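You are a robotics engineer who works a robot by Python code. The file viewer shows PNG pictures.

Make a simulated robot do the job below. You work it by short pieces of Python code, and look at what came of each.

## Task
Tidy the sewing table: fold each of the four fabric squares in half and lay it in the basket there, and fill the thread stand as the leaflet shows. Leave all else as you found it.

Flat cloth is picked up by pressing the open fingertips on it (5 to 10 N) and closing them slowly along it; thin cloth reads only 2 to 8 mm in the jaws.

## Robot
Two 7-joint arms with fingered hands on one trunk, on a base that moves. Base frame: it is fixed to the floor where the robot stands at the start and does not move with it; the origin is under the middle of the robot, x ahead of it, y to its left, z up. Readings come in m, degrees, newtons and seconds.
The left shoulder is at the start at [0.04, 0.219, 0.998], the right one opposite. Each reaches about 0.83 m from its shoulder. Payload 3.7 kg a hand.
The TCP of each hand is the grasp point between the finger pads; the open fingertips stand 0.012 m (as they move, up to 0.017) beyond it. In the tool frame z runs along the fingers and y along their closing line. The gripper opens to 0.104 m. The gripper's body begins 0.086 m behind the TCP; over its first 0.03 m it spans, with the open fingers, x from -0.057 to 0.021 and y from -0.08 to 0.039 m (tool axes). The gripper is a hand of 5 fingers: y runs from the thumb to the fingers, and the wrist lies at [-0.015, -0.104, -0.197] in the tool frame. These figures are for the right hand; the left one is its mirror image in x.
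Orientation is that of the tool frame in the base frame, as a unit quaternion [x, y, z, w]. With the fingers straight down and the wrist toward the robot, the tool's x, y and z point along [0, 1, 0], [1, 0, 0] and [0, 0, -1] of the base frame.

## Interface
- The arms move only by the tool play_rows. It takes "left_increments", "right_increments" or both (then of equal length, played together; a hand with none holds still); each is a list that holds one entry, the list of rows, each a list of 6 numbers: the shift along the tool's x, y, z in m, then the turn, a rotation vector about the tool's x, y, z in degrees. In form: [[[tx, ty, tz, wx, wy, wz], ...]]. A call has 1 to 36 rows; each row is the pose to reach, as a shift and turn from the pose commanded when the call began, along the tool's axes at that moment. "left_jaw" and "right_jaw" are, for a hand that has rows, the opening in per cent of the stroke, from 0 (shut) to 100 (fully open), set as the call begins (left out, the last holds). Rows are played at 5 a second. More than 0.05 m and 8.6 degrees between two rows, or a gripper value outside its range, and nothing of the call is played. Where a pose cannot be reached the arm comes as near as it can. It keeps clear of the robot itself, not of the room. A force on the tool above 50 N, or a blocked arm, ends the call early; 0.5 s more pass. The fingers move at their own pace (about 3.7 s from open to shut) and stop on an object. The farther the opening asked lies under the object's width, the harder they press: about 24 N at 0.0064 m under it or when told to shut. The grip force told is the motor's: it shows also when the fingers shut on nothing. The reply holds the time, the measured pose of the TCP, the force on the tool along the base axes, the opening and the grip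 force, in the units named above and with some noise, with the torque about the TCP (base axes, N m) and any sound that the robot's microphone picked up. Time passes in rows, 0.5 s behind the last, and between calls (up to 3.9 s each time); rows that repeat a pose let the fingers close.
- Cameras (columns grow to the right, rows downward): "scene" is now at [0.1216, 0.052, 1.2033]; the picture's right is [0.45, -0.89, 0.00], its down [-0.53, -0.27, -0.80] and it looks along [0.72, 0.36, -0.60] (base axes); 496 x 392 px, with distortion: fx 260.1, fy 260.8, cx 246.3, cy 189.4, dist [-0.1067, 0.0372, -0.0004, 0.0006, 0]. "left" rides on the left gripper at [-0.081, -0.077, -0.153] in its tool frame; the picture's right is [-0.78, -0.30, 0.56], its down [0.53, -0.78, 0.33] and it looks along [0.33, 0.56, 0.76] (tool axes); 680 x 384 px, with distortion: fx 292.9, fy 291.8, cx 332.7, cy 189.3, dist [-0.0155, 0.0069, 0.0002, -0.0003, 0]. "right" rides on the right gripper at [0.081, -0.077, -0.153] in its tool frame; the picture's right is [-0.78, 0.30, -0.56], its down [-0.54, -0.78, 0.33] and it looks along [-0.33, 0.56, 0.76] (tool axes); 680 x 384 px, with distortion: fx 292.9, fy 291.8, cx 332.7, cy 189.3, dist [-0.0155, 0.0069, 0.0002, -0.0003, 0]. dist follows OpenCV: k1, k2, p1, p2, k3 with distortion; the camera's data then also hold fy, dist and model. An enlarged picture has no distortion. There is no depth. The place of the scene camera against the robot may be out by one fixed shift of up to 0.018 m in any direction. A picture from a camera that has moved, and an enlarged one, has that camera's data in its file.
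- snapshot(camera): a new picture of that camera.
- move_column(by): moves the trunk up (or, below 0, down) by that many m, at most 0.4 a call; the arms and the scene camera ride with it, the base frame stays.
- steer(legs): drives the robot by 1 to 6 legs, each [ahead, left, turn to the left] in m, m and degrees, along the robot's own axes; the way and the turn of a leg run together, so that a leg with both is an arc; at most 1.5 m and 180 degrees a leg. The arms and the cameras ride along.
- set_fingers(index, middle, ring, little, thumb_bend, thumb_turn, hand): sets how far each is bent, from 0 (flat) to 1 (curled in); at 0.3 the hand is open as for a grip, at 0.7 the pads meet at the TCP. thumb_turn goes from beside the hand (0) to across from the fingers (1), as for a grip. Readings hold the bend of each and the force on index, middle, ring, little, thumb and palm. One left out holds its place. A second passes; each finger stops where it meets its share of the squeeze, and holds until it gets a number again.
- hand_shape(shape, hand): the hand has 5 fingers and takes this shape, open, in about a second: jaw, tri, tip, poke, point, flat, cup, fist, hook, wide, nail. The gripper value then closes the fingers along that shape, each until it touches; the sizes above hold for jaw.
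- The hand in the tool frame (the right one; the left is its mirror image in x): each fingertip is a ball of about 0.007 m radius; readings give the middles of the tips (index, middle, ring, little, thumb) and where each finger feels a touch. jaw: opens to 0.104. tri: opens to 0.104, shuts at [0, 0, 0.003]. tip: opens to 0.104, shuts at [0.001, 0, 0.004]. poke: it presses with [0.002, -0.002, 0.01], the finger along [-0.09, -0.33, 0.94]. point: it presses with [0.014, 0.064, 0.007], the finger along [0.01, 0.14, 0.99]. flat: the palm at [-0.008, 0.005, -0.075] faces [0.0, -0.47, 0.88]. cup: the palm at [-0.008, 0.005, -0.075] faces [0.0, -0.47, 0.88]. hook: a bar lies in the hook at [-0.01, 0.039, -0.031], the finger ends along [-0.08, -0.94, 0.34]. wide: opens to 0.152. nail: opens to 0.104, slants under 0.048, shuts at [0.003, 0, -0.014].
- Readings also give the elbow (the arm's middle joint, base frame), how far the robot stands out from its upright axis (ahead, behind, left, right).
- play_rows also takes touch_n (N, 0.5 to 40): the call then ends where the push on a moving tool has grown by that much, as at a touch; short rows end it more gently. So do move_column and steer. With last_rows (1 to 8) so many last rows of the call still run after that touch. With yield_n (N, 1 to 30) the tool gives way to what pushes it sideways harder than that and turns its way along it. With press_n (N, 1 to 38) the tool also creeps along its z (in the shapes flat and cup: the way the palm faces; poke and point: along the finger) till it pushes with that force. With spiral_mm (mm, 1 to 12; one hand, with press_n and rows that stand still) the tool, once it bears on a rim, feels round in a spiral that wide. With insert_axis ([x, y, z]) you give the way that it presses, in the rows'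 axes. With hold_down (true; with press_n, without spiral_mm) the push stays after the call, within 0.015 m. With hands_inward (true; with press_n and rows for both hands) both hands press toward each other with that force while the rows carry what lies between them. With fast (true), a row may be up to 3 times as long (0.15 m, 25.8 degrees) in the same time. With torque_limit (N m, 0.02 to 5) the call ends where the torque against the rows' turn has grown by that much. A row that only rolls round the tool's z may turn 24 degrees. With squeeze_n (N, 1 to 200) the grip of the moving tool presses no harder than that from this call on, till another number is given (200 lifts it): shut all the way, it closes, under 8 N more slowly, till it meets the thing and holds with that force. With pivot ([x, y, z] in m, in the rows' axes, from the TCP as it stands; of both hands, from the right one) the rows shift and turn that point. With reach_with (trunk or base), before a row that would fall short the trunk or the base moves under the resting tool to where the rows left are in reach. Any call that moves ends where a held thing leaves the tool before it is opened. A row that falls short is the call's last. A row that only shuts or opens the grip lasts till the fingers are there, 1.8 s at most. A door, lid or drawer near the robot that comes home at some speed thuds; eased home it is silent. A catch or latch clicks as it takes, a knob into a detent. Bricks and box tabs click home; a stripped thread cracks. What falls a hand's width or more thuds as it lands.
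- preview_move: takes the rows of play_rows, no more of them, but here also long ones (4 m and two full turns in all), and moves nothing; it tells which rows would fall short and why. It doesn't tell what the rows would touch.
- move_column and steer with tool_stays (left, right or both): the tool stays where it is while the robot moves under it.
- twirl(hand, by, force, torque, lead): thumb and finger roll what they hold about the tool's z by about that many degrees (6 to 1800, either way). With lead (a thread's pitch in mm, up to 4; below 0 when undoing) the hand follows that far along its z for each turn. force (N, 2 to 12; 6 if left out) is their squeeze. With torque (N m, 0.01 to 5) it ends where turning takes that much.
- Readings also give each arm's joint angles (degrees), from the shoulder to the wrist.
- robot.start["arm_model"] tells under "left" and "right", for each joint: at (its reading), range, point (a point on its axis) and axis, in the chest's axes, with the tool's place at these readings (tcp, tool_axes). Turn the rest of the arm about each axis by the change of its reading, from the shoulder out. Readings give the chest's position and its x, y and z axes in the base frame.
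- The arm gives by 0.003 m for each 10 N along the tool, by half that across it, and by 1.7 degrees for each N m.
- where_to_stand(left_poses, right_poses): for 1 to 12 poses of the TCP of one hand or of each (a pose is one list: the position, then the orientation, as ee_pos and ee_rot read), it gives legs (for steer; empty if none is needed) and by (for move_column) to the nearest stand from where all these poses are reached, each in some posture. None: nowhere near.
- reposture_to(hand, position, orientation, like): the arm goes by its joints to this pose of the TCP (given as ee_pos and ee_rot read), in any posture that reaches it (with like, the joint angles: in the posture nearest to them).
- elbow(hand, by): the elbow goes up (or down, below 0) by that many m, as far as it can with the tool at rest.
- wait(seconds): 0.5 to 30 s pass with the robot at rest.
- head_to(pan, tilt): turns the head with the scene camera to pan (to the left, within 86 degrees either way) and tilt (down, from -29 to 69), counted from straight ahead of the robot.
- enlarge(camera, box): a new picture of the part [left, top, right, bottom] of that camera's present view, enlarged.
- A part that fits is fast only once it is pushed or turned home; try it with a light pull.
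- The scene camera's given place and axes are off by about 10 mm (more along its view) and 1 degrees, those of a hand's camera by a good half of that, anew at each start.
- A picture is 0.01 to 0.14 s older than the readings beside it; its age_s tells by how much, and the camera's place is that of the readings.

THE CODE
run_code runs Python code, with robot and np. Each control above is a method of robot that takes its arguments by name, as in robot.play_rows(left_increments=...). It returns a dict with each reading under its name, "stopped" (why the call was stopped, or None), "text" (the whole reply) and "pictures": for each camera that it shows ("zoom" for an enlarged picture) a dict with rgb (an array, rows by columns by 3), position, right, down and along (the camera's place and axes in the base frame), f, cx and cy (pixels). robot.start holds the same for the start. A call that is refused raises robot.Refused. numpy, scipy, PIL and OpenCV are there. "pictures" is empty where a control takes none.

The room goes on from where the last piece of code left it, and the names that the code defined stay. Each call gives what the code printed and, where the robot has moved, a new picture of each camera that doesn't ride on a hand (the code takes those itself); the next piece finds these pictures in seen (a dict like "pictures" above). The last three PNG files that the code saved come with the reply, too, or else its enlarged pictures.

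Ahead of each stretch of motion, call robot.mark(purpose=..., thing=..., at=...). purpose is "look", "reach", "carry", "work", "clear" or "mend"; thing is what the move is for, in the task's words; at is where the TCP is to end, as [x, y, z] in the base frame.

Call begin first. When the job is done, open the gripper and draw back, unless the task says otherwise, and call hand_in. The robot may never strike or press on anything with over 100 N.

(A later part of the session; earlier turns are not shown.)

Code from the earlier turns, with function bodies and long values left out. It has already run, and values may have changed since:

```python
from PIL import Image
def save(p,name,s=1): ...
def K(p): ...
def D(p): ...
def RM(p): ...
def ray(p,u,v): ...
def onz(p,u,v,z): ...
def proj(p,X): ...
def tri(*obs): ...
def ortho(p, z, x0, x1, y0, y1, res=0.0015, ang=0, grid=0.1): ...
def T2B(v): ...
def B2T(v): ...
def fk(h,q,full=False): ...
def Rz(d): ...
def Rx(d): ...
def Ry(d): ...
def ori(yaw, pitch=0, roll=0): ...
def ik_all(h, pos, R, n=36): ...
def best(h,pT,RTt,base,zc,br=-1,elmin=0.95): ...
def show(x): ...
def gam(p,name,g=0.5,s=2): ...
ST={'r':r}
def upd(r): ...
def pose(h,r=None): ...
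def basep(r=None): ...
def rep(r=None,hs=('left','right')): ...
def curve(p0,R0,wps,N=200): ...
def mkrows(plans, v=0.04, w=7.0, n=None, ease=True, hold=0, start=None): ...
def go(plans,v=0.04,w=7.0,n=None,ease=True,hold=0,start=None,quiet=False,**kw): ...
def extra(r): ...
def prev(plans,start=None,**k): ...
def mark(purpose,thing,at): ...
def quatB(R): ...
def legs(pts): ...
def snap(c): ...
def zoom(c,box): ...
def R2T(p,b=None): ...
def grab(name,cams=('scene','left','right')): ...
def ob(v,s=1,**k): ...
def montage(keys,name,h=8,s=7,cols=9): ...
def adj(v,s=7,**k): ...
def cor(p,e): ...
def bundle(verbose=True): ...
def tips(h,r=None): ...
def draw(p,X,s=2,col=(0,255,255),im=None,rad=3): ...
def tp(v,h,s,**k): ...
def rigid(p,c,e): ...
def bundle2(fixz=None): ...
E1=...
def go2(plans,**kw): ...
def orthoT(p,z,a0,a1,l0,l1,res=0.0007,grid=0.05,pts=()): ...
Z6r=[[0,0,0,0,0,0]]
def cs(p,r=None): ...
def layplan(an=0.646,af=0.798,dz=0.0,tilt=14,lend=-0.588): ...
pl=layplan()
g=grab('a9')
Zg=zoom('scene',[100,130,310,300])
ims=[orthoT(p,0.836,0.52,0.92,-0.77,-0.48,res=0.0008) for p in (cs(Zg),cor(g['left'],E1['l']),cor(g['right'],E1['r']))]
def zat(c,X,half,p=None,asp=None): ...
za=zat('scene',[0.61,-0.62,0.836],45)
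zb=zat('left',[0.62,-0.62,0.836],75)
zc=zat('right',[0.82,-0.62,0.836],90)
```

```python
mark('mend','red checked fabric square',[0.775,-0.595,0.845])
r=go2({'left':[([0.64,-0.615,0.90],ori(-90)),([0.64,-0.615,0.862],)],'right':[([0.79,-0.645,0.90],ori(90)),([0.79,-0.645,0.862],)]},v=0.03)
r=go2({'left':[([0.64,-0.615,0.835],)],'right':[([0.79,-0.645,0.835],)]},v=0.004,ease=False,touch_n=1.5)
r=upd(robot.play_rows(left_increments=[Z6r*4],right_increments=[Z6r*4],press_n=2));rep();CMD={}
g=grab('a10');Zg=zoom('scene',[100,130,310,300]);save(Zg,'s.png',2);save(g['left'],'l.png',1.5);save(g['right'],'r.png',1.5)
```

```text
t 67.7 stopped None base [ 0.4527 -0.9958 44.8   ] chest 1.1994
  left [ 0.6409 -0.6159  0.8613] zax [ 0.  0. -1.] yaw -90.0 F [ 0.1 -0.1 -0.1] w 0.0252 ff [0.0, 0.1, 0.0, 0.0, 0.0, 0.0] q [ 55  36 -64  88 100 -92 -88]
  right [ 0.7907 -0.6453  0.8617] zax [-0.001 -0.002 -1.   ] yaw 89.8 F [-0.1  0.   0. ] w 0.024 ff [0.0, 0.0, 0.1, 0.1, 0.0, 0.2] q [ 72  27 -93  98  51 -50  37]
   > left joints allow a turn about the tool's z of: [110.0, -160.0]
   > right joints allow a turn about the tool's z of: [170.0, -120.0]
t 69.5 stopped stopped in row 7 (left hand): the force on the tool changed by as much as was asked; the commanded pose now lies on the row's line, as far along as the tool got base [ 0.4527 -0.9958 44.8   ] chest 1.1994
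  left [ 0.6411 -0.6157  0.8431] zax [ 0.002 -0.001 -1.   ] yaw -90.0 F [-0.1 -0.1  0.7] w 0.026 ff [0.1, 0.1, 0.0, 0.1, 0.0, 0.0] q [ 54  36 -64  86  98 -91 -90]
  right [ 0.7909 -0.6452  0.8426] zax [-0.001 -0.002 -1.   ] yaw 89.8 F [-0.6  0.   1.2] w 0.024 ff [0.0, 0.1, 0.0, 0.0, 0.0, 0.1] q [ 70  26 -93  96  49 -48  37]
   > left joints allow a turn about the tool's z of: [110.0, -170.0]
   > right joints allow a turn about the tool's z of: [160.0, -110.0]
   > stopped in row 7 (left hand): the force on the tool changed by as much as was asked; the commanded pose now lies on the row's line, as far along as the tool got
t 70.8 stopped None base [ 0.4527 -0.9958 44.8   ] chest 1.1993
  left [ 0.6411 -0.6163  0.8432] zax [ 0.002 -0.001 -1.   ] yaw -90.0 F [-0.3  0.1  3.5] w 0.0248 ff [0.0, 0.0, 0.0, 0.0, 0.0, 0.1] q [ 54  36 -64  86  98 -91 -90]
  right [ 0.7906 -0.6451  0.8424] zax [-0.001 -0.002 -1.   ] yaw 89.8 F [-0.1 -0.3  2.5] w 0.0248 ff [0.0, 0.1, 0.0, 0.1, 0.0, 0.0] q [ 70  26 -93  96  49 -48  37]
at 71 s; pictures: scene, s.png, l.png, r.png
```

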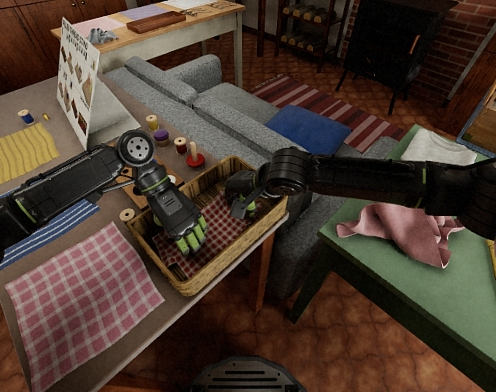

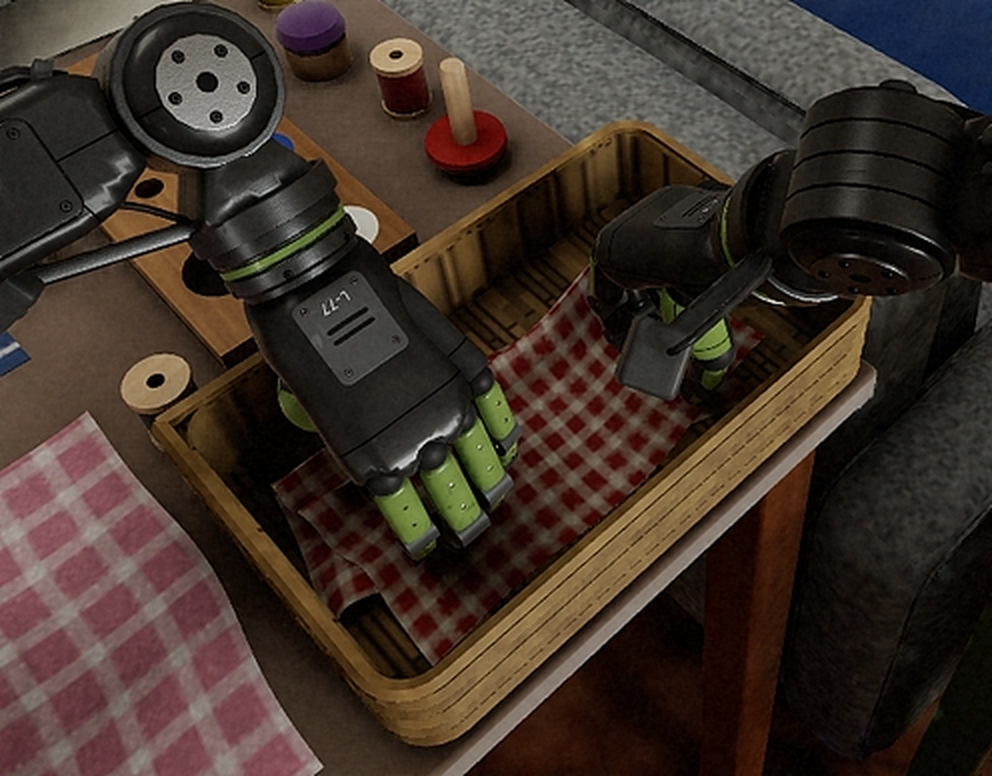

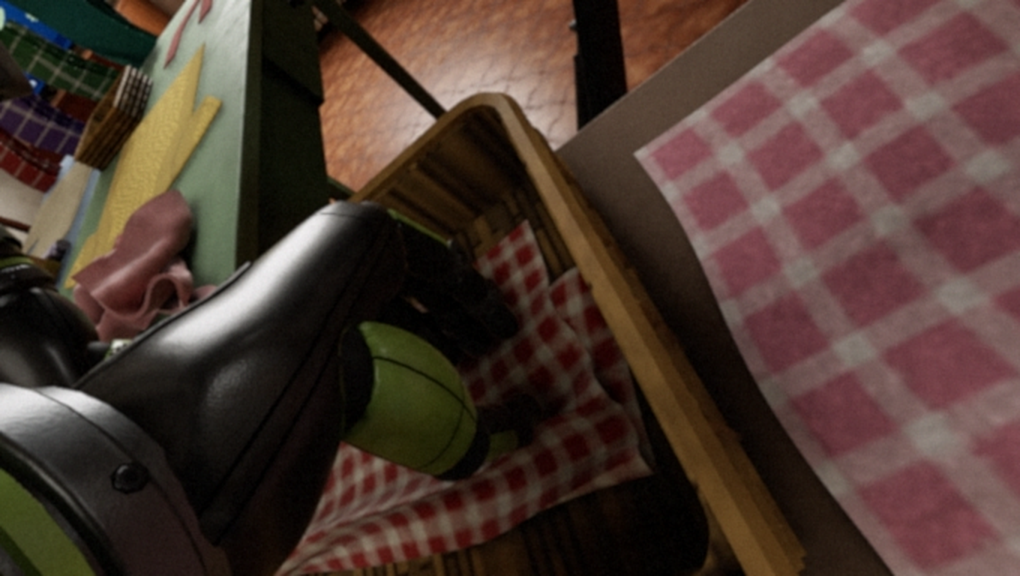

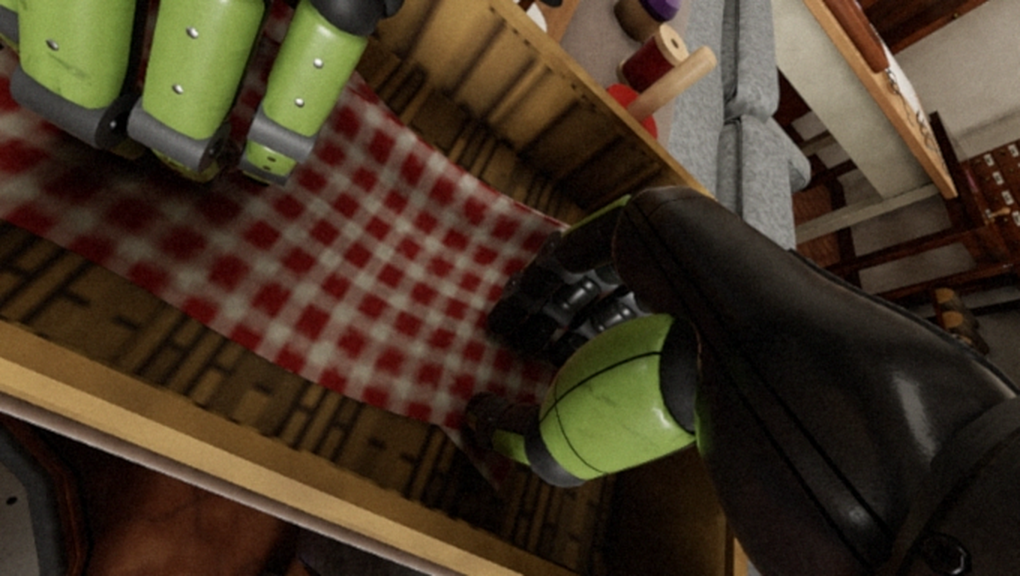

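```python
pL,pR=pose('left')[0],pose('right')[0]
r=go2({'left':[(pL+[0.0,0.028,0],)],'right':[(pR+[-0.008,0.05,0],)]},v=0.008,press_n=2)
pL,pR=pose('left')[0],pose('right')[0]
r=go2({'left':[(pL+[0,0,0.03],ori(-90)),([0.64,-0.61,0.93],)],'right':[(pR+[0,0,0.03],ori(90)),([0.81,-0.60,0.93],)]},v=0.025)
def look3(name,z=0.833,box=[100,130,310,300],rng=(0.55,0.90,-0.75,-0.50),res=0.0007):
    g=grab(name);Zg=zoom('scene',box);g['zoom']=Zg;save(Zg,'s.png',2)
    ims=[orthoT(p,z,*rng,res=res,pts=[pose('left')[0],pose('right')[0]]) for p in (cs(Zg),cor(g['left'],E1['l']),cor(g['right'],E1['r']))]
    Image.fromarray((255*(np.hstack(ims)/255.)**0.75).astype('uint8')).save('o.png');return g
g=look3('a11')
```

```text
t 73.1 stopped None base [ 0.4527 -0.9958 44.8   ] chest 1.1992
  left [ 0.6413 -0.5877  0.843 ] zax [ 0.001 -0.003 -1.   ] yaw -90.0 F [ 0.  -0.5  1.7] w 0.0252 ff [0.0, 0.1, 0.1, 0.0, 0.0, 0.1] q [ 55  36 -64  81  99 -93 -95]
  right [ 0.7829 -0.595   0.8415] zax [-0.002 -0.004 -1.   ] yaw 89.8 F [-0.3 -0.1  0.9] w 0.0224 ff [0.0, 0.0, 0.0, 0.1, 0.1, 0.1] q [ 71  17 -92  84  53 -47  33]
   > left joints allow a turn about the tool's z of: [100.0, -170.0]
   > right joints allow a turn about the tool's z of: [110.0, -80.0]
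t 75.0 stopped None base [ 0.4527 -0.9958 44.8   ] chest 1.1989
  left [ 0.6395 -0.61    0.9294] zax [ 0.001  0.002 -1.   ] yaw -89.9 F [-0.1  0.  -0.2] w 0.0256 ff [0.0, 0.1, 0.0, 0.0, 0.1, 0.0] q [ 60  38 -60  92 104 -98 -82]
  right [ 0.81   -0.6005  0.9297] zax [ 0.006  0.004 -1.   ] yaw 90.3 F [-0.3  0.2 -0.2] w 0.0264 ff [0.0, 0.1, 0.1, 0.0, 0.0, 0.0] q [ 79  22 -88  90  63 -54  28]
   > left joints allow a turn about the tool's z of: [110.0, -220.0]
   > right joints allow a turn about the tool's z of: [140.0, -90.0]
at 75 s; pictures: scene, s.png, o.png
```

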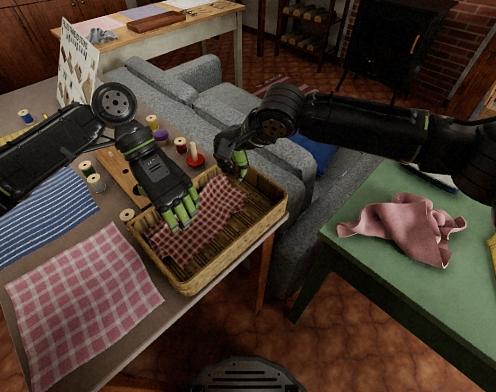

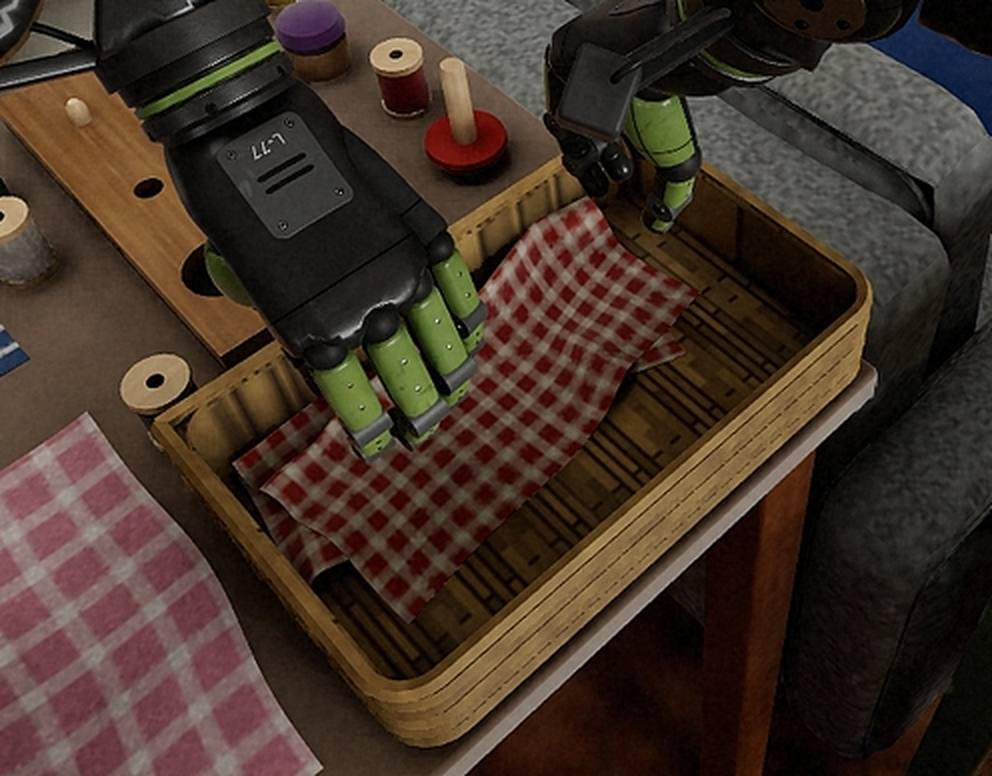

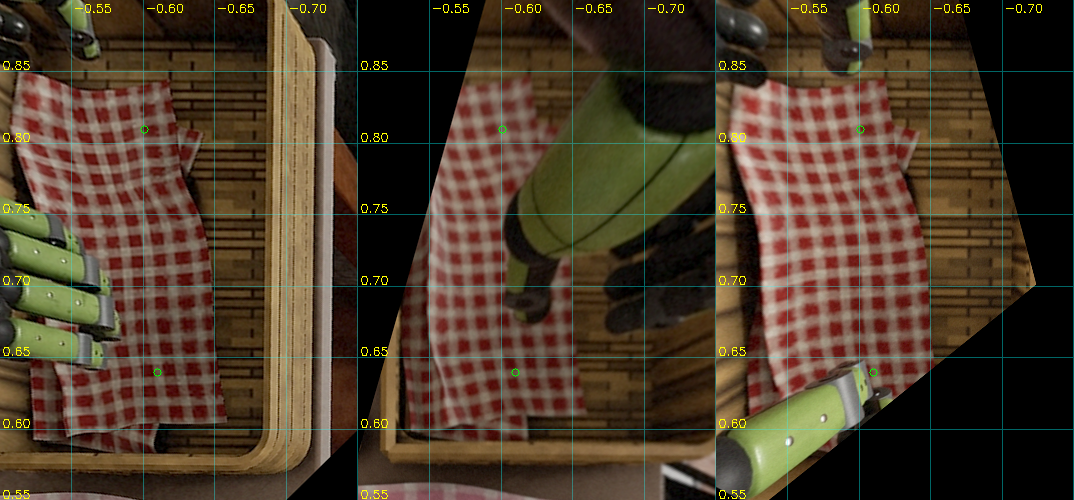

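```python
print(ST['r']['left_fingertips'],ST['r']['right_fingertips'])
def tcp_for(h,fi,X,R): return np.array(X,float)-R@np.array(ST['r'][h+'_fingertips'][fi])
RL=ori(-90,-9);RR=ori(90,10,-20)
pL=tcp_for('left',0,[0.62,-0.647,0.838],RL);pR=tcp_for('right',4,[0.829,-0.608,0.838],RR);print(pL,pR)
up=np.array([0,0,1.])
pl={'left':[(pL+0.04*up,RL),(pL+0.012*up,)],'right':[(pR+0.04*up,RR),(pR+0.012*up,)]}
prev(pl)
r=go2(pl,v=0.02,w=5)
for h in ('left','right'): print(h,np.array([B2T(x) for x in tips(h)]))
g=grab('a12');save(zoom('scene',[100,130,310,300]),'s.png',2)
gam(g['left'],'l.png',0.7,1.5);gam(g['right'],'r.png',0.7,1.5)
```

```text
[[-0.0067, 0.0184, 0.0045], [0.0108, 0.0188, 0.0042], [0.0283, 0.0204, 0.0015], [0.042, 0.0226, -0.0123], [0.0003, -0.0209, 0.0031]] [[0.0057, 0.0185, 0.0037], [-0.0105, 0.0195, 0.0031], [-0.0282, 0.0198, -0.0004], [-0.0425, 0.0213, -0.0131], [0.0003, -0.0192, 0.0035]]
[ 0.6267 -0.6295  0.8453] [ 0.8281 -0.5897  0.8447]
every row is in reach
left fingertips at the last pose, as now bent (base frame): [[0.892, 0.098, 0.85], [0.903, 0.112, 0.85], [0.914, 0.124, 0.853], [0.926, 0.133, 0.866], [0.865, 0.127, 0.858]]
right fingertips at the last pose, as now bent (base frame): [[0.954, 0.306, 0.854], [0.964, 0.318, 0.86], [0.974, 0.33, 0.87], [0.98, 0.337, 0.887], [0.988, 0.287, 0.851]]
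t 76.9 stopped None base [ 0.4527 -0.9958 44.8   ] chest 1.1989
  left [ 0.6267 -0.6296  0.8567] zax [-0.003  0.157 -0.988] yaw -89.7 F [ 0.1 -0.1 -0.1] w 0.0256 ff [0.0, 0.1, 0.1, 0.1, 0.0, 0.1] q [ 55  39 -66 100  91 -89 -80]
  right [ 0.8282 -0.5901  0.8564] zax [ 0.341  0.167 -0.925] yaw 86.6 F [-0.7  0.3 -0.3] w 0.0264 ff [0.0, 0.0, 0.1, 0.0, 0.1, 0.0] q [ 69  20 -94  92  21 -53  45]
   > left joints allow a turn about the tool's z of: [80.0, -200.0]
   > right joints allow a turn about the tool's z of: [60.0, -40.0]
left [[ 0.6201 -0.6471  0.8494]
 [ 0.6376 -0.6475  0.8496]
 [ 0.6551 -0.6494  0.852 ]
 [ 0.6688 -0.6537  0.8652]
 [ 0.6269 -0.6085  0.8569]]
right [[ 0.824  -0.5709  0.8543]
 [ 0.839  -0.571   0.8605]
 [ 0.8545 -0.5723  0.8697]
 [ 0.8636 -0.5737  0.8866]
 [ 0.8291 -0.6084  0.8497]]
at 77 s; pictures: scene, s.png, l.png, r.png
```

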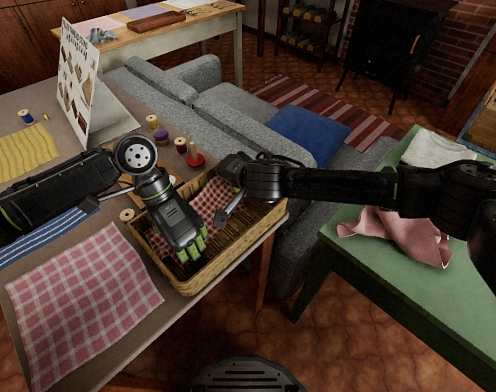

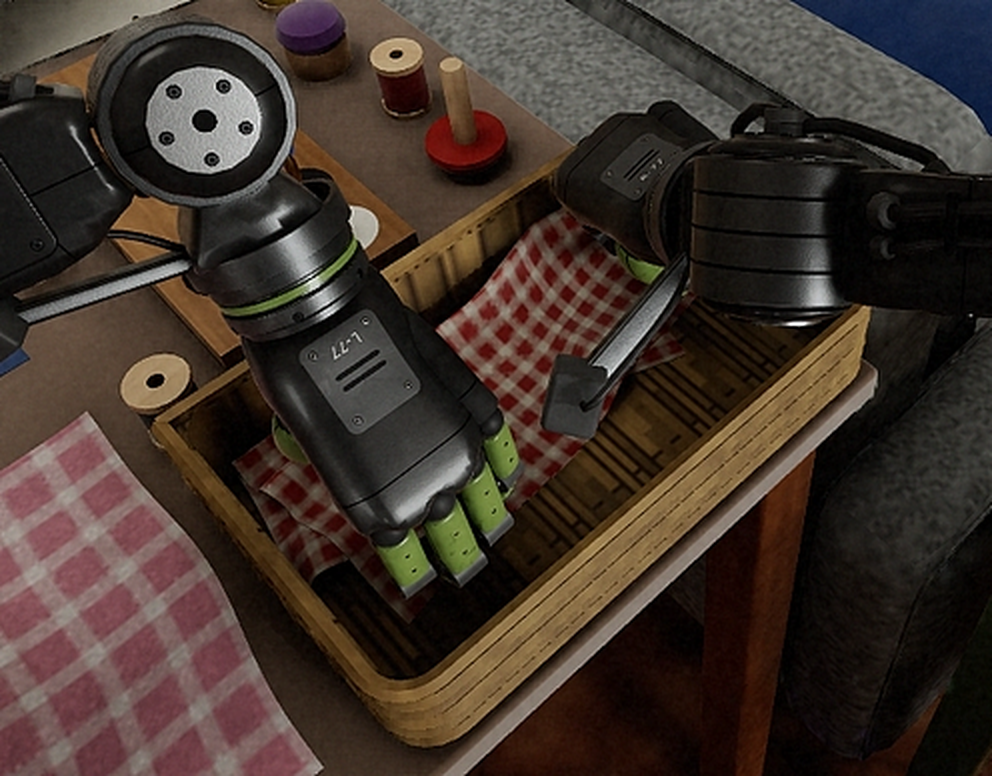

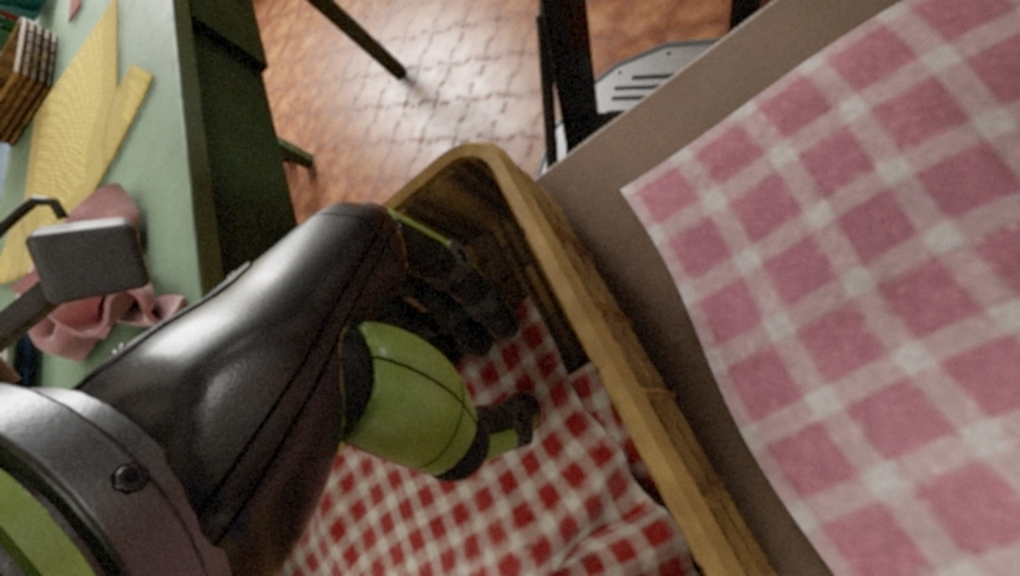

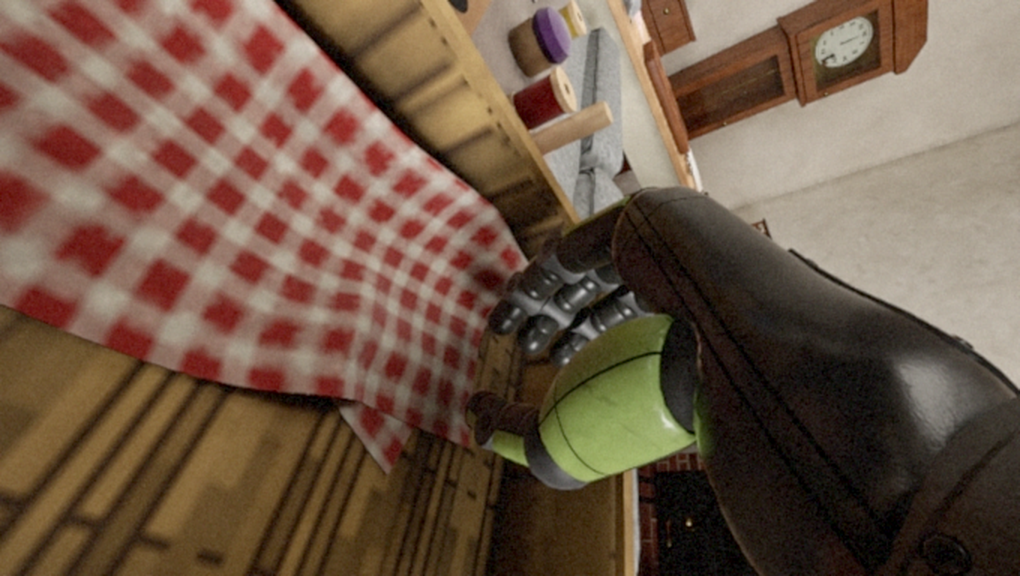

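```python
print('T',B2T(onz(cor(g['left'],E1['l']),527/1.5,298/1.5,0.832)),'B',B2T(onz(cor(g['left'],E1['l']),592/1.5,362/1.5,0.832)))
print('F',[B2T(onz(cor(g['right'],E1['r']),u/1.5,v/1.5,0.832)) for u,v in [(470,448),(389,473),(413,428)]])
r=go2({'left':[(pL-0.004*up+[0.002,0.001,0],)],'right':[(pR-0.004*up,)]},v=0.003,ease=False,touch_n=1.5)
r=upd(robot.play_rows(left_increments=[Z6r*4],right_increments=[Z6r*4],press_n=2));rep();CMD={}
pL,pR=pose('left')[0],pose('right')[0]
r=go2({'left':[(pL+[0.0,-0.022,0],)],'right':[(pR+[0,-0.058,0],)]},v=0.008,press_n=2)
for h in ('left','right'): print(h,np.array([B2T(x) for x in tips(h)]))
g=grab('a13');save(zoom('scene',[100,130,310,300]),'s.png',2)
gam(g['left'],'l.png',0.6,1.5);gam(g['right'],'r.png',0.7,1.5)
```

```text
T [ 0.6115 -0.6592  0.832 ] B [ 0.5979 -0.6168  0.832 ]
F [array([ 0.8462, -0.6178,  0.832 ]), array([ 0.8071, -0.6423,  0.832 ]), array([ 0.8117, -0.6242,  0.832 ])]
t 78.5 stopped stopped in row 6 (right hand): the force on the tool changed by as much as was asked; the commanded pose now lies on the row's line, as far along as the tool got base [ 0.4527 -0.9958 44.8   ] chest 1.1985
  left [ 0.6269 -0.6287  0.8456] zax [-0.003  0.157 -0.988] yaw -89.9 F [ 0.1 -0.1 -0.1] w 0.0264 ff [0.1, 0.0, 0.0, 0.1, 0.0, 0.0] q [ 54  38 -66  99  90 -89 -81]
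  right [ 0.8275 -0.5899  0.846 ] zax [ 0.341  0.168 -0.925] yaw 86.7 F [-0.7  0.4  1.4] w 0.0248 ff [0.0, 0.1, 0.0, 0.1, 1.7, 0.0] q [ 68  20 -96  91  20 -52  46]
   > left joints allow a turn about the tool's z of: [80.0, -200.0]
   > right joints allow a turn about the tool's z of: [60.0, -40.0]
   > stopped in row 6 (right hand): the force on the tool changed by as much as was asked; the commanded pose now lies on the row's line, as far along as the tool got
t 79.6 stopped None base [ 0.4527 -0.9958 44.8   ] chest 1.1984
  left [ 0.6277 -0.6292  0.8453] zax [ 0.001  0.155 -0.988] yaw -89.7 F [ 0.7 -0.6  2.6] w 0.0252 ff [0.1, 0.0, 0.0, 0.0, 0.1, 0.0] q [ 54  38 -66  98  90 -88 -81]
  right [ 0.8277 -0.5895  0.846 ] zax [ 0.341  0.167 -0.925] yaw 86.6 F [-1.   0.2  2.5] w 0.026 ff [0.1, 0.0, 0.0, 0.0, 2.8, 0.0] q [ 68  19 -96  90  20 -51  46]
t 82.1 stopped None base [ 0.4527 -0.9958 44.8   ] chest 1.1984
  left [ 0.6275 -0.6508  0.8451] zax [-0.002  0.154 -0.988] yaw -89.7 F [-0.4  1.2  3.3] w 0.0252 ff [0.0, 0.6, 0.0, 0.0, 0.0, 0.0] q [ 53  38 -67 102  89 -88 -77]
  right [ 0.8291 -0.6465  0.8453] zax [ 0.343  0.169 -0.924] yaw 86.7 F [-0.1  1.9  4.4] w 0.0268 ff [0.0, 0.1, 0.0, 0.0, 4.9, 0.0] q [ 66  29 -95 103  15 -55  48]
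   > left joints allow a turn about the tool's z of: [140.0, -200.0]
   > right joints allow a turn about the tool's z of: [80.0, -40.0]
left [[ 0.6219 -0.6689  0.8378]
 [ 0.6391 -0.6684  0.8386]
 [ 0.6559 -0.6705  0.8404]
 [ 0.6697 -0.6748  0.8537]
 [ 0.6277 -0.6296  0.8453]]
right [[ 0.8249 -0.6273  0.8432]
 [ 0.8399 -0.6273  0.8494]
 [ 0.8553 -0.6286  0.8587]
 [ 0.8643 -0.63    0.8756]
 [ 0.8308 -0.6657  0.8386]]
at 82 s; pictures: scene, s.png, l.png, r.png
```

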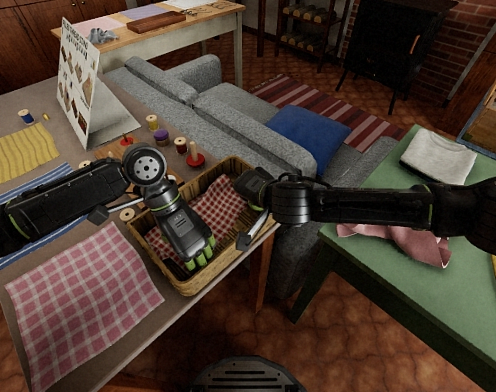

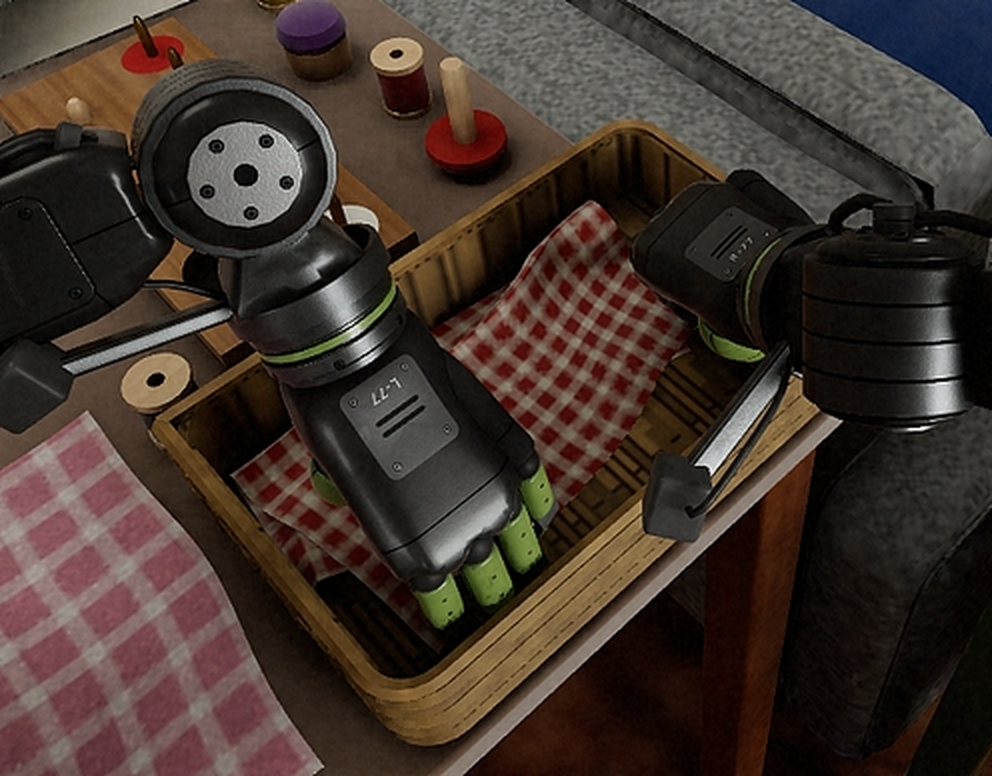

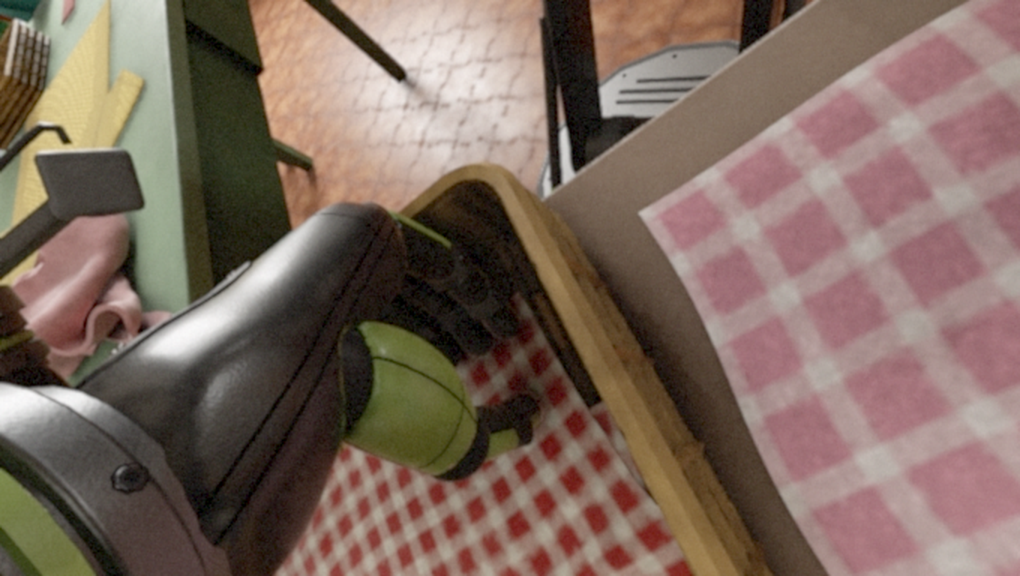

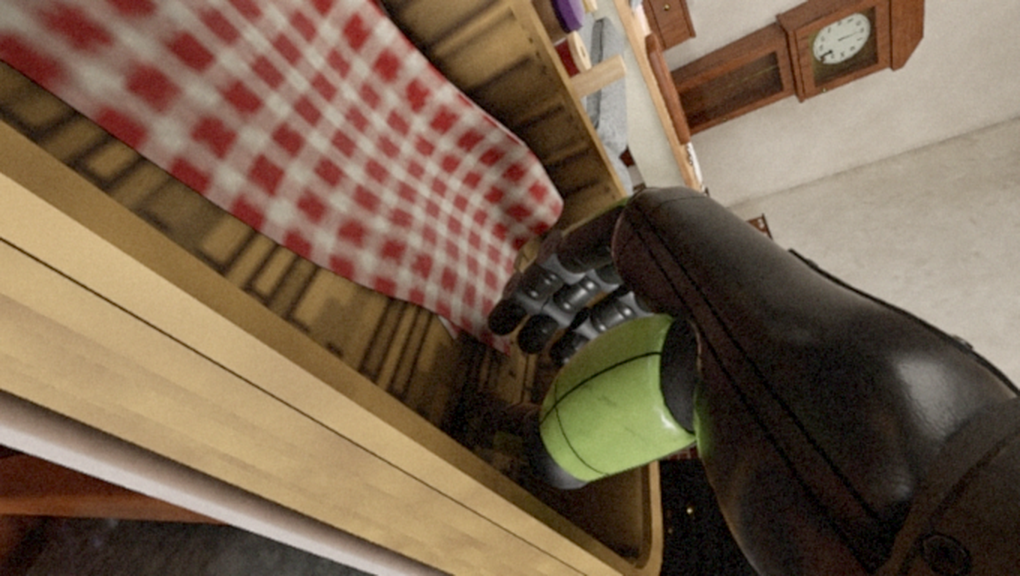

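```python
zr=zoom('right',[250,150,410,300]);gam(zr,'r.png',0.55,1.5);print(zr['rgb'].shape)
zl=zoom('left',[290,170,460,320]);gam(zl,'l.png',0.55,1.5)
print('F',[B2T(onz(cor(g['right'],E1['r']),u/1.5,v/1.5,0.832)) for u,v in [(510,353),(455,339),(463,329),(439,316)]])
print('T',B2T(onz(cor(g['left'],E1['l']),516/1.5,293/1.5,0.832)),'B',B2T(onz(cor(g['left'],E1['l']),603/1.5,402/1.5,0.832)))
```

```text
(385, 680, 3)
F [array([ 0.8495, -0.6268,  0.832 ]), array([ 0.811, -0.644,  0.832]), array([ 0.814 , -0.6368,  0.832 ]), array([ 0.799 , -0.6407,  0.832 ])]
T [ 0.6121 -0.6805  0.832 ] B [ 0.5993 -0.6197  0.832 ]
at 82 s; pictures: r.png, l.png
```

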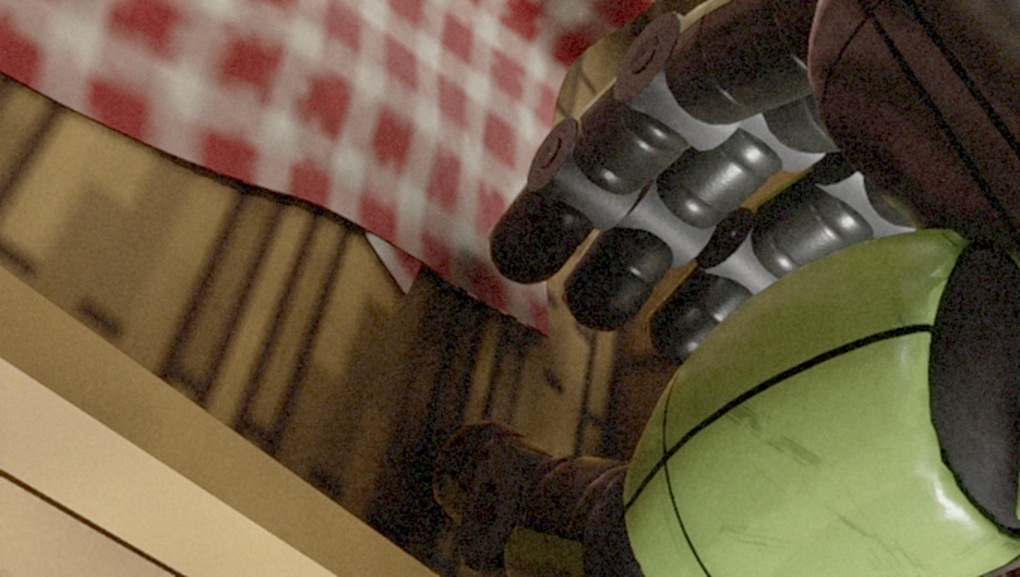

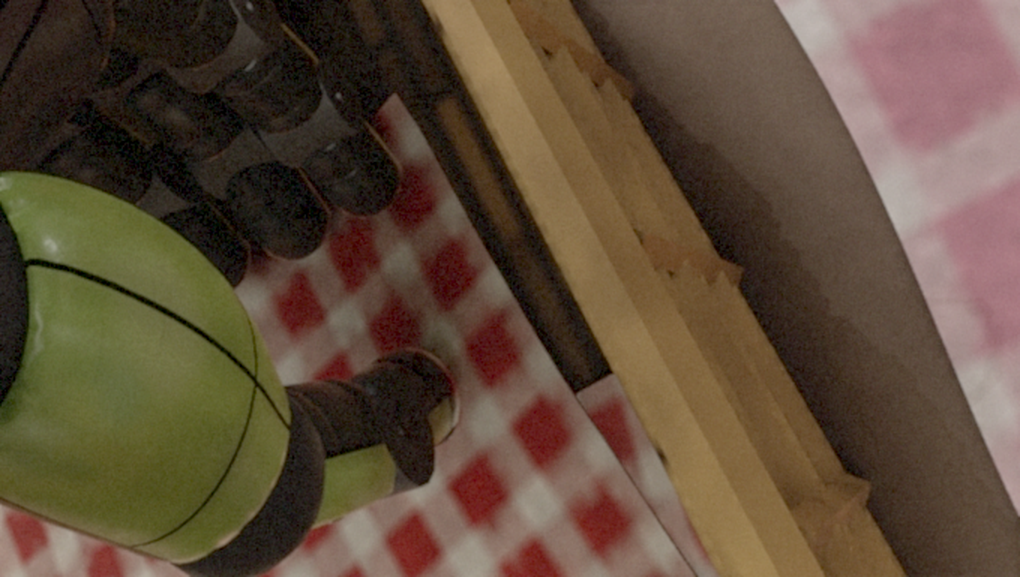

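```python
pR=pose('right')[0];RR=ori(90,10,-20)
p2=tcp_for('right',4,[0.830,-0.6305,0.8386],RR);print(p2)
r=go2({'right':[(pR+[0,0.004,0.010],RR),(p2+0.012*up,),(p2+0.005*up,)]},v=0.012)
r=go2({'right':[(p2-0.004*up,)]},v=0.003,ease=False,touch_n=1.5)
r=upd(robot.play_rows(right_increments=[Z6r*3],press_n=2));rep(r,('right',));CMD={}
zr=zoom('right',[250,150,410,320]);gam(zr,'r0.png',0.55,1.5)
print([B2T(x) for x in tips('right')][4],r['right_finger forces'])
```

```text
[ 0.8284 -0.6113  0.8452]
t 84.0 stopped None base [ 0.4527 -0.9958 44.8   ] chest 1.1985
  right [ 0.8292 -0.6118  0.8476] zax [ 0.344  0.163 -0.925] yaw 86.2 F [-0.5 -0.  -0.7] w 0.0268 ff [0.0, 0.0, 0.0, 0.1, 0.1, 0.1] q [ 67  23 -94  96  18 -54  46]
   > right joints allow a turn about the tool's z of: [70.0, -40.0]
t 85.1 stopped stopped in row 3 (right hand): the force on the tool changed by as much as was asked; the commanded pose now lies on the row's line, as far along as the tool got base [ 0.4527 -0.9959 44.8   ] chest 1.1985
  right [ 0.8291 -0.612   0.8458] zax [ 0.343  0.161 -0.925] yaw 86.2 F [-0.5  0.1  0.1] w 0.0268 ff [0.0, 0.1, 0.0, 0.0, 0.3, 0.0] q [ 66  23 -94  96  18 -54  46]
   > right joints allow a turn about the tool's z of: [60.0, -40.0]
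   > stopped in row 3 (right hand): the force on the tool changed by as much as was asked; the commanded pose now lies on the row's line, as far along as the tool got
t 86.1 stopped None base [ 0.4527 -0.9958 44.8   ] chest 1.1985
  right [ 0.8287 -0.6117  0.846 ] zax [ 0.342  0.164 -0.925] yaw 86.3 F [-1.5 -1.   4.8] w 0.024 ff [0.0, 0.1, 0.1, 0.0, 5.1, 0.1] q [ 66  23 -94  96  18 -54  46]
[ 0.8306 -0.6313  0.8404] [0.0, 0.1, 0.1, 0.0, 5.1, 0.1]
at 86 s; pictures: scene, r0.png
```

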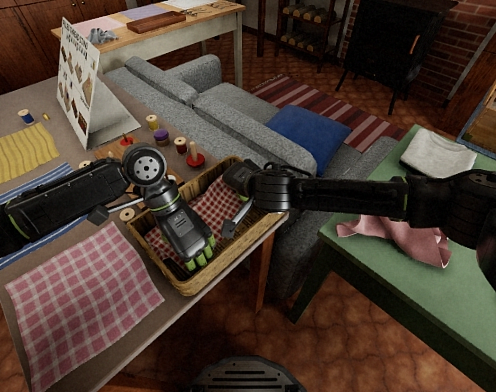

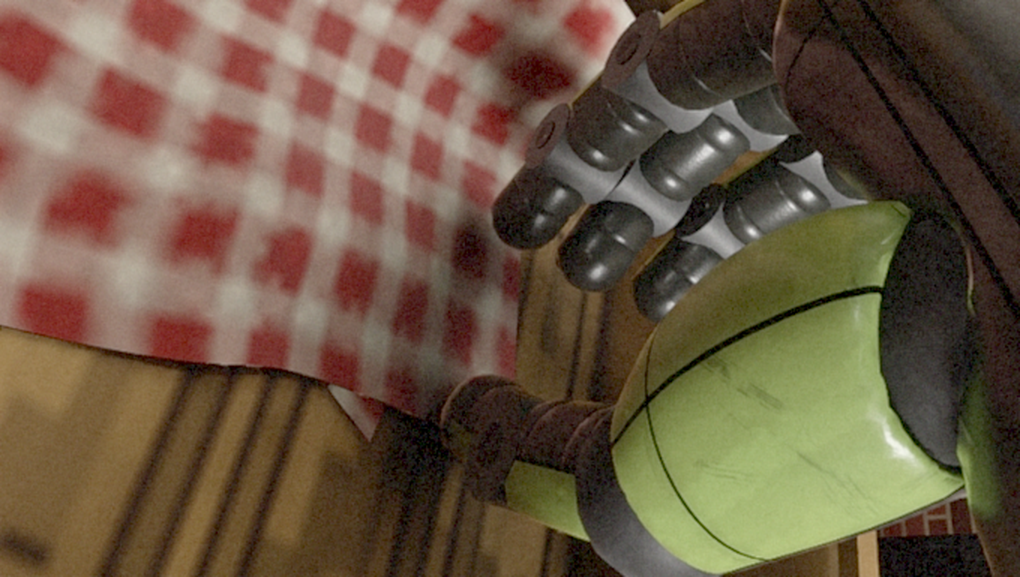

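```python
t=tips('right');zrc=cor(zr,E1['r'])
im=draw(zrc,t,1.5,rad=5);im=draw(zrc,t-[0,0,0.007],1.5,(255,255,0),im,5)
Image.fromarray((255*(im/255.)**0.55).astype('uint8')).save('r.png')
pr_=cor(snap('right'),E1['r'])
Image.fromarray((255*(orthoT(pr_,0.8325,0.76,0.88,-0.68,-0.56,res=0.0002,grid=0.02,pts=[B2T(x) for x in t])/255.)**0.55).astype('uint8')).save('o.png')
print(B2T(ST['r']['right_moment']))
```

```text
[-0.1074 -0.0572 -0.07  ]
at 86 s; pictures: r.png, o.png
```

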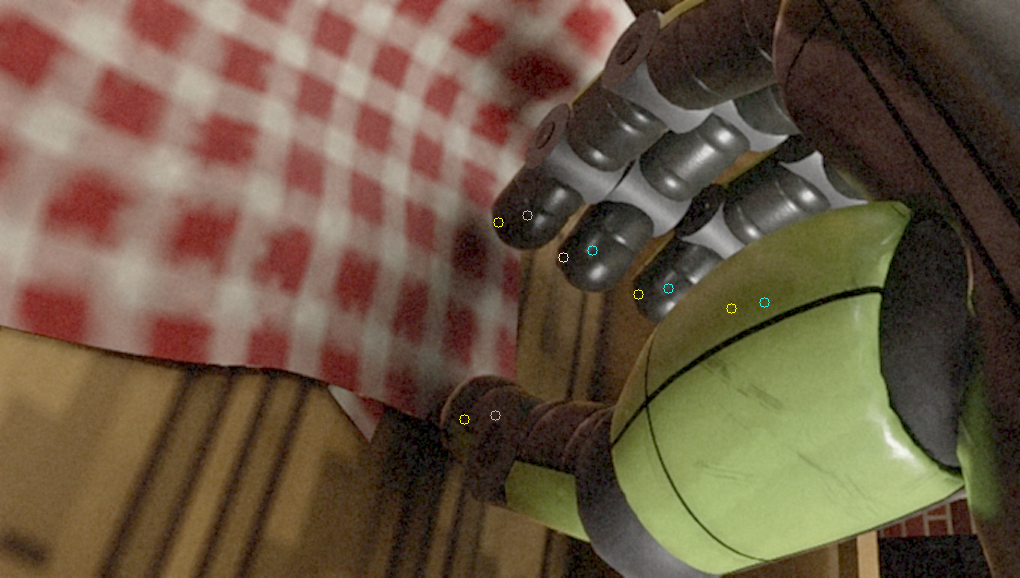

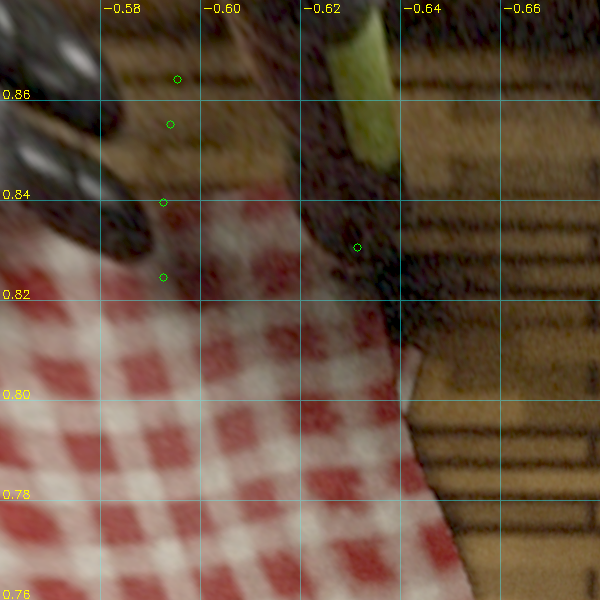

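```python
pR=pose('right')[0];RR=ori(90,8,-10)
p2=tcp_for('right',4,[0.823,-0.6265,0.839],RR);print(p2)
r=go2({'right':[(pR+[0,0.0,0.007],),(p2+0.007*up,RR)]},v=0.006,w=4)
r=go2({'right':[(p2-0.004*up,)]},v=0.002,ease=False,touch_n=1.5)
r=upd(robot.play_rows(right_increments=[Z6r*3],press_n=2));rep(r,('right',));CMD={}
t=tips('right');print(np.array([B2T(x) for x in t]),B2T(r['right_moment']))
pr_=cor(snap('right'),E1['r'])
Image.fromarray((255*(orthoT(pr_,0.8325,0.76,0.88,-0.68,-0.56,res=0.0002,grid=0.02,pts=[B2T(x) for x in t])/255.)**0.55).astype('uint8')).save('o.png')
```

```text
[ 0.8215 -0.6067  0.8442]
t 87.7 stopped None base [ 0.4527 -0.9959 44.8   ] chest 1.1986
  right [ 0.8224 -0.6066  0.8495] zax [ 0.179  0.134 -0.975] yaw 88.1 F [-0.6  0.   0.4] w 0.0248 ff [0.0, 0.0, 0.0, 0.0, 0.0, 0.0] q [ 69  24 -93  92  33 -47  41]
   > right joints allow a turn about the tool's z of: [80.0, -30.0]
t 89.0 stopped stopped in row 4 (right hand): the force on the tool changed by as much as was asked; the commanded pose now lies on the row's line, as far along as the tool got base [ 0.4527 -0.9958 44.8   ] chest 1.1986
  right [ 0.8228 -0.6067  0.8453] zax [ 0.178  0.132 -0.975] yaw 88.1 F [-0.7 -0.1  0.6] w 0.0252 ff [0.1, 0.1, 0.1, 0.1, 0.2, 0.0] q [ 68  24 -93  92  32 -47  41]
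   > right joints allow a turn about the tool's z of: [80.0, -30.0]
   > stopped in row 4 (right hand): the force on the tool changed by as much as was asked; the commanded pose now lies on the row's line, as far along as the tool got
t 89.8 stopped None base [ 0.4527 -0.9959 44.8   ] chest 1.1986
  right [ 0.8223 -0.6067  0.8452] zax [ 0.179  0.134 -0.975] yaw 88.2 F [-0.5 -0.4  2.2] w 0.0256 ff [0.1, 0.0, 0.0, 0.1, 1.1, 0.0] q [ 68  24 -92  92  32 -47  41]
[[ 0.8174 -0.5877  0.8431]
 [ 0.8333 -0.5873  0.8467]
 [ 0.8501 -0.588   0.8533]
 [ 0.8619 -0.5887  0.8684]
 [ 0.8228 -0.6269  0.8393]] [-0.0312 -0.0743 -0.05  ]
at 90 s; pictures: scene, o.png
```

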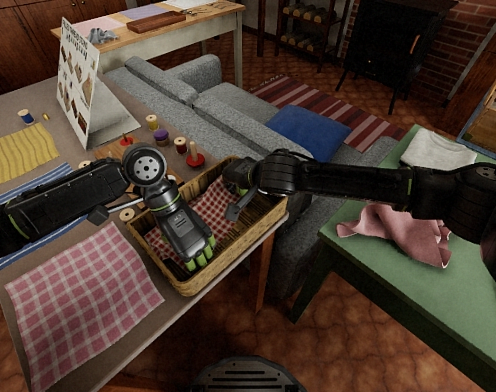

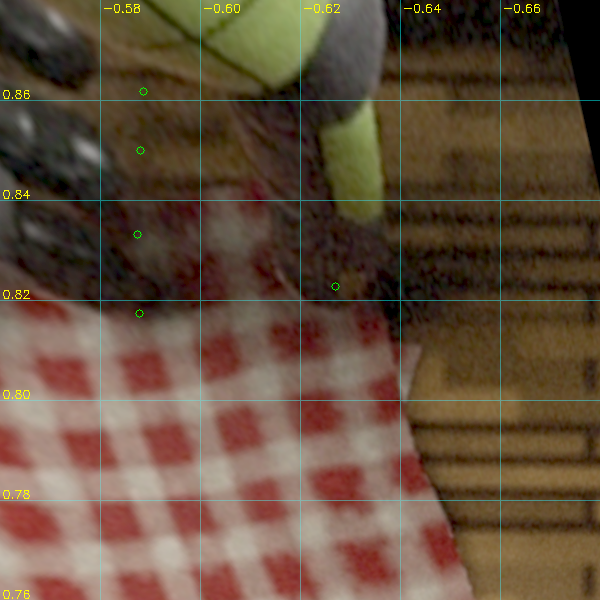

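```python
pR=pose('right')[0]
r=go2({'right':[(pR+[0,-0.042,0],)]},v=0.006,press_n=2)
t=tips('right');print(np.array([B2T(x) for x in t]),B2T(r['right_moment']))
pr_=cor(snap('right'),E1['r']);gam(pr_,'r.png',0.6,1.5)
Image.fromarray((255*(orthoT(pr_,0.8325,0.74,0.88,-0.70,-0.56,res=0.0002,grid=0.02,pts=[B2T(x) for x in t])/255.)**0.55).astype('uint8')).save('o.png')
```

```text
t 92.2 stopped None base [ 0.4527 -0.9958 44.8   ] chest 1.1982
  right [ 0.823  -0.6482  0.8449] zax [ 0.178  0.132 -0.975] yaw 88.1 F [-1.   1.8  4.7] w 0.0252 ff [0.0, 0.1, 0.0, 0.1, 2.7, 0.1] q [ 66  30 -92 101  29 -49  43]
   > right joints allow a turn about the tool's z of: [100.0, -30.0]
[[ 0.8182 -0.6292  0.8428]
 [ 0.8341 -0.6289  0.8464]
 [ 0.8509 -0.6296  0.8529]
 [ 0.8627 -0.6303  0.868 ]
 [ 0.8237 -0.6679  0.8393]] [-0.1092 -0.0712 -0.08  ]
at 92 s; pictures: scene, r.png, o.png
```

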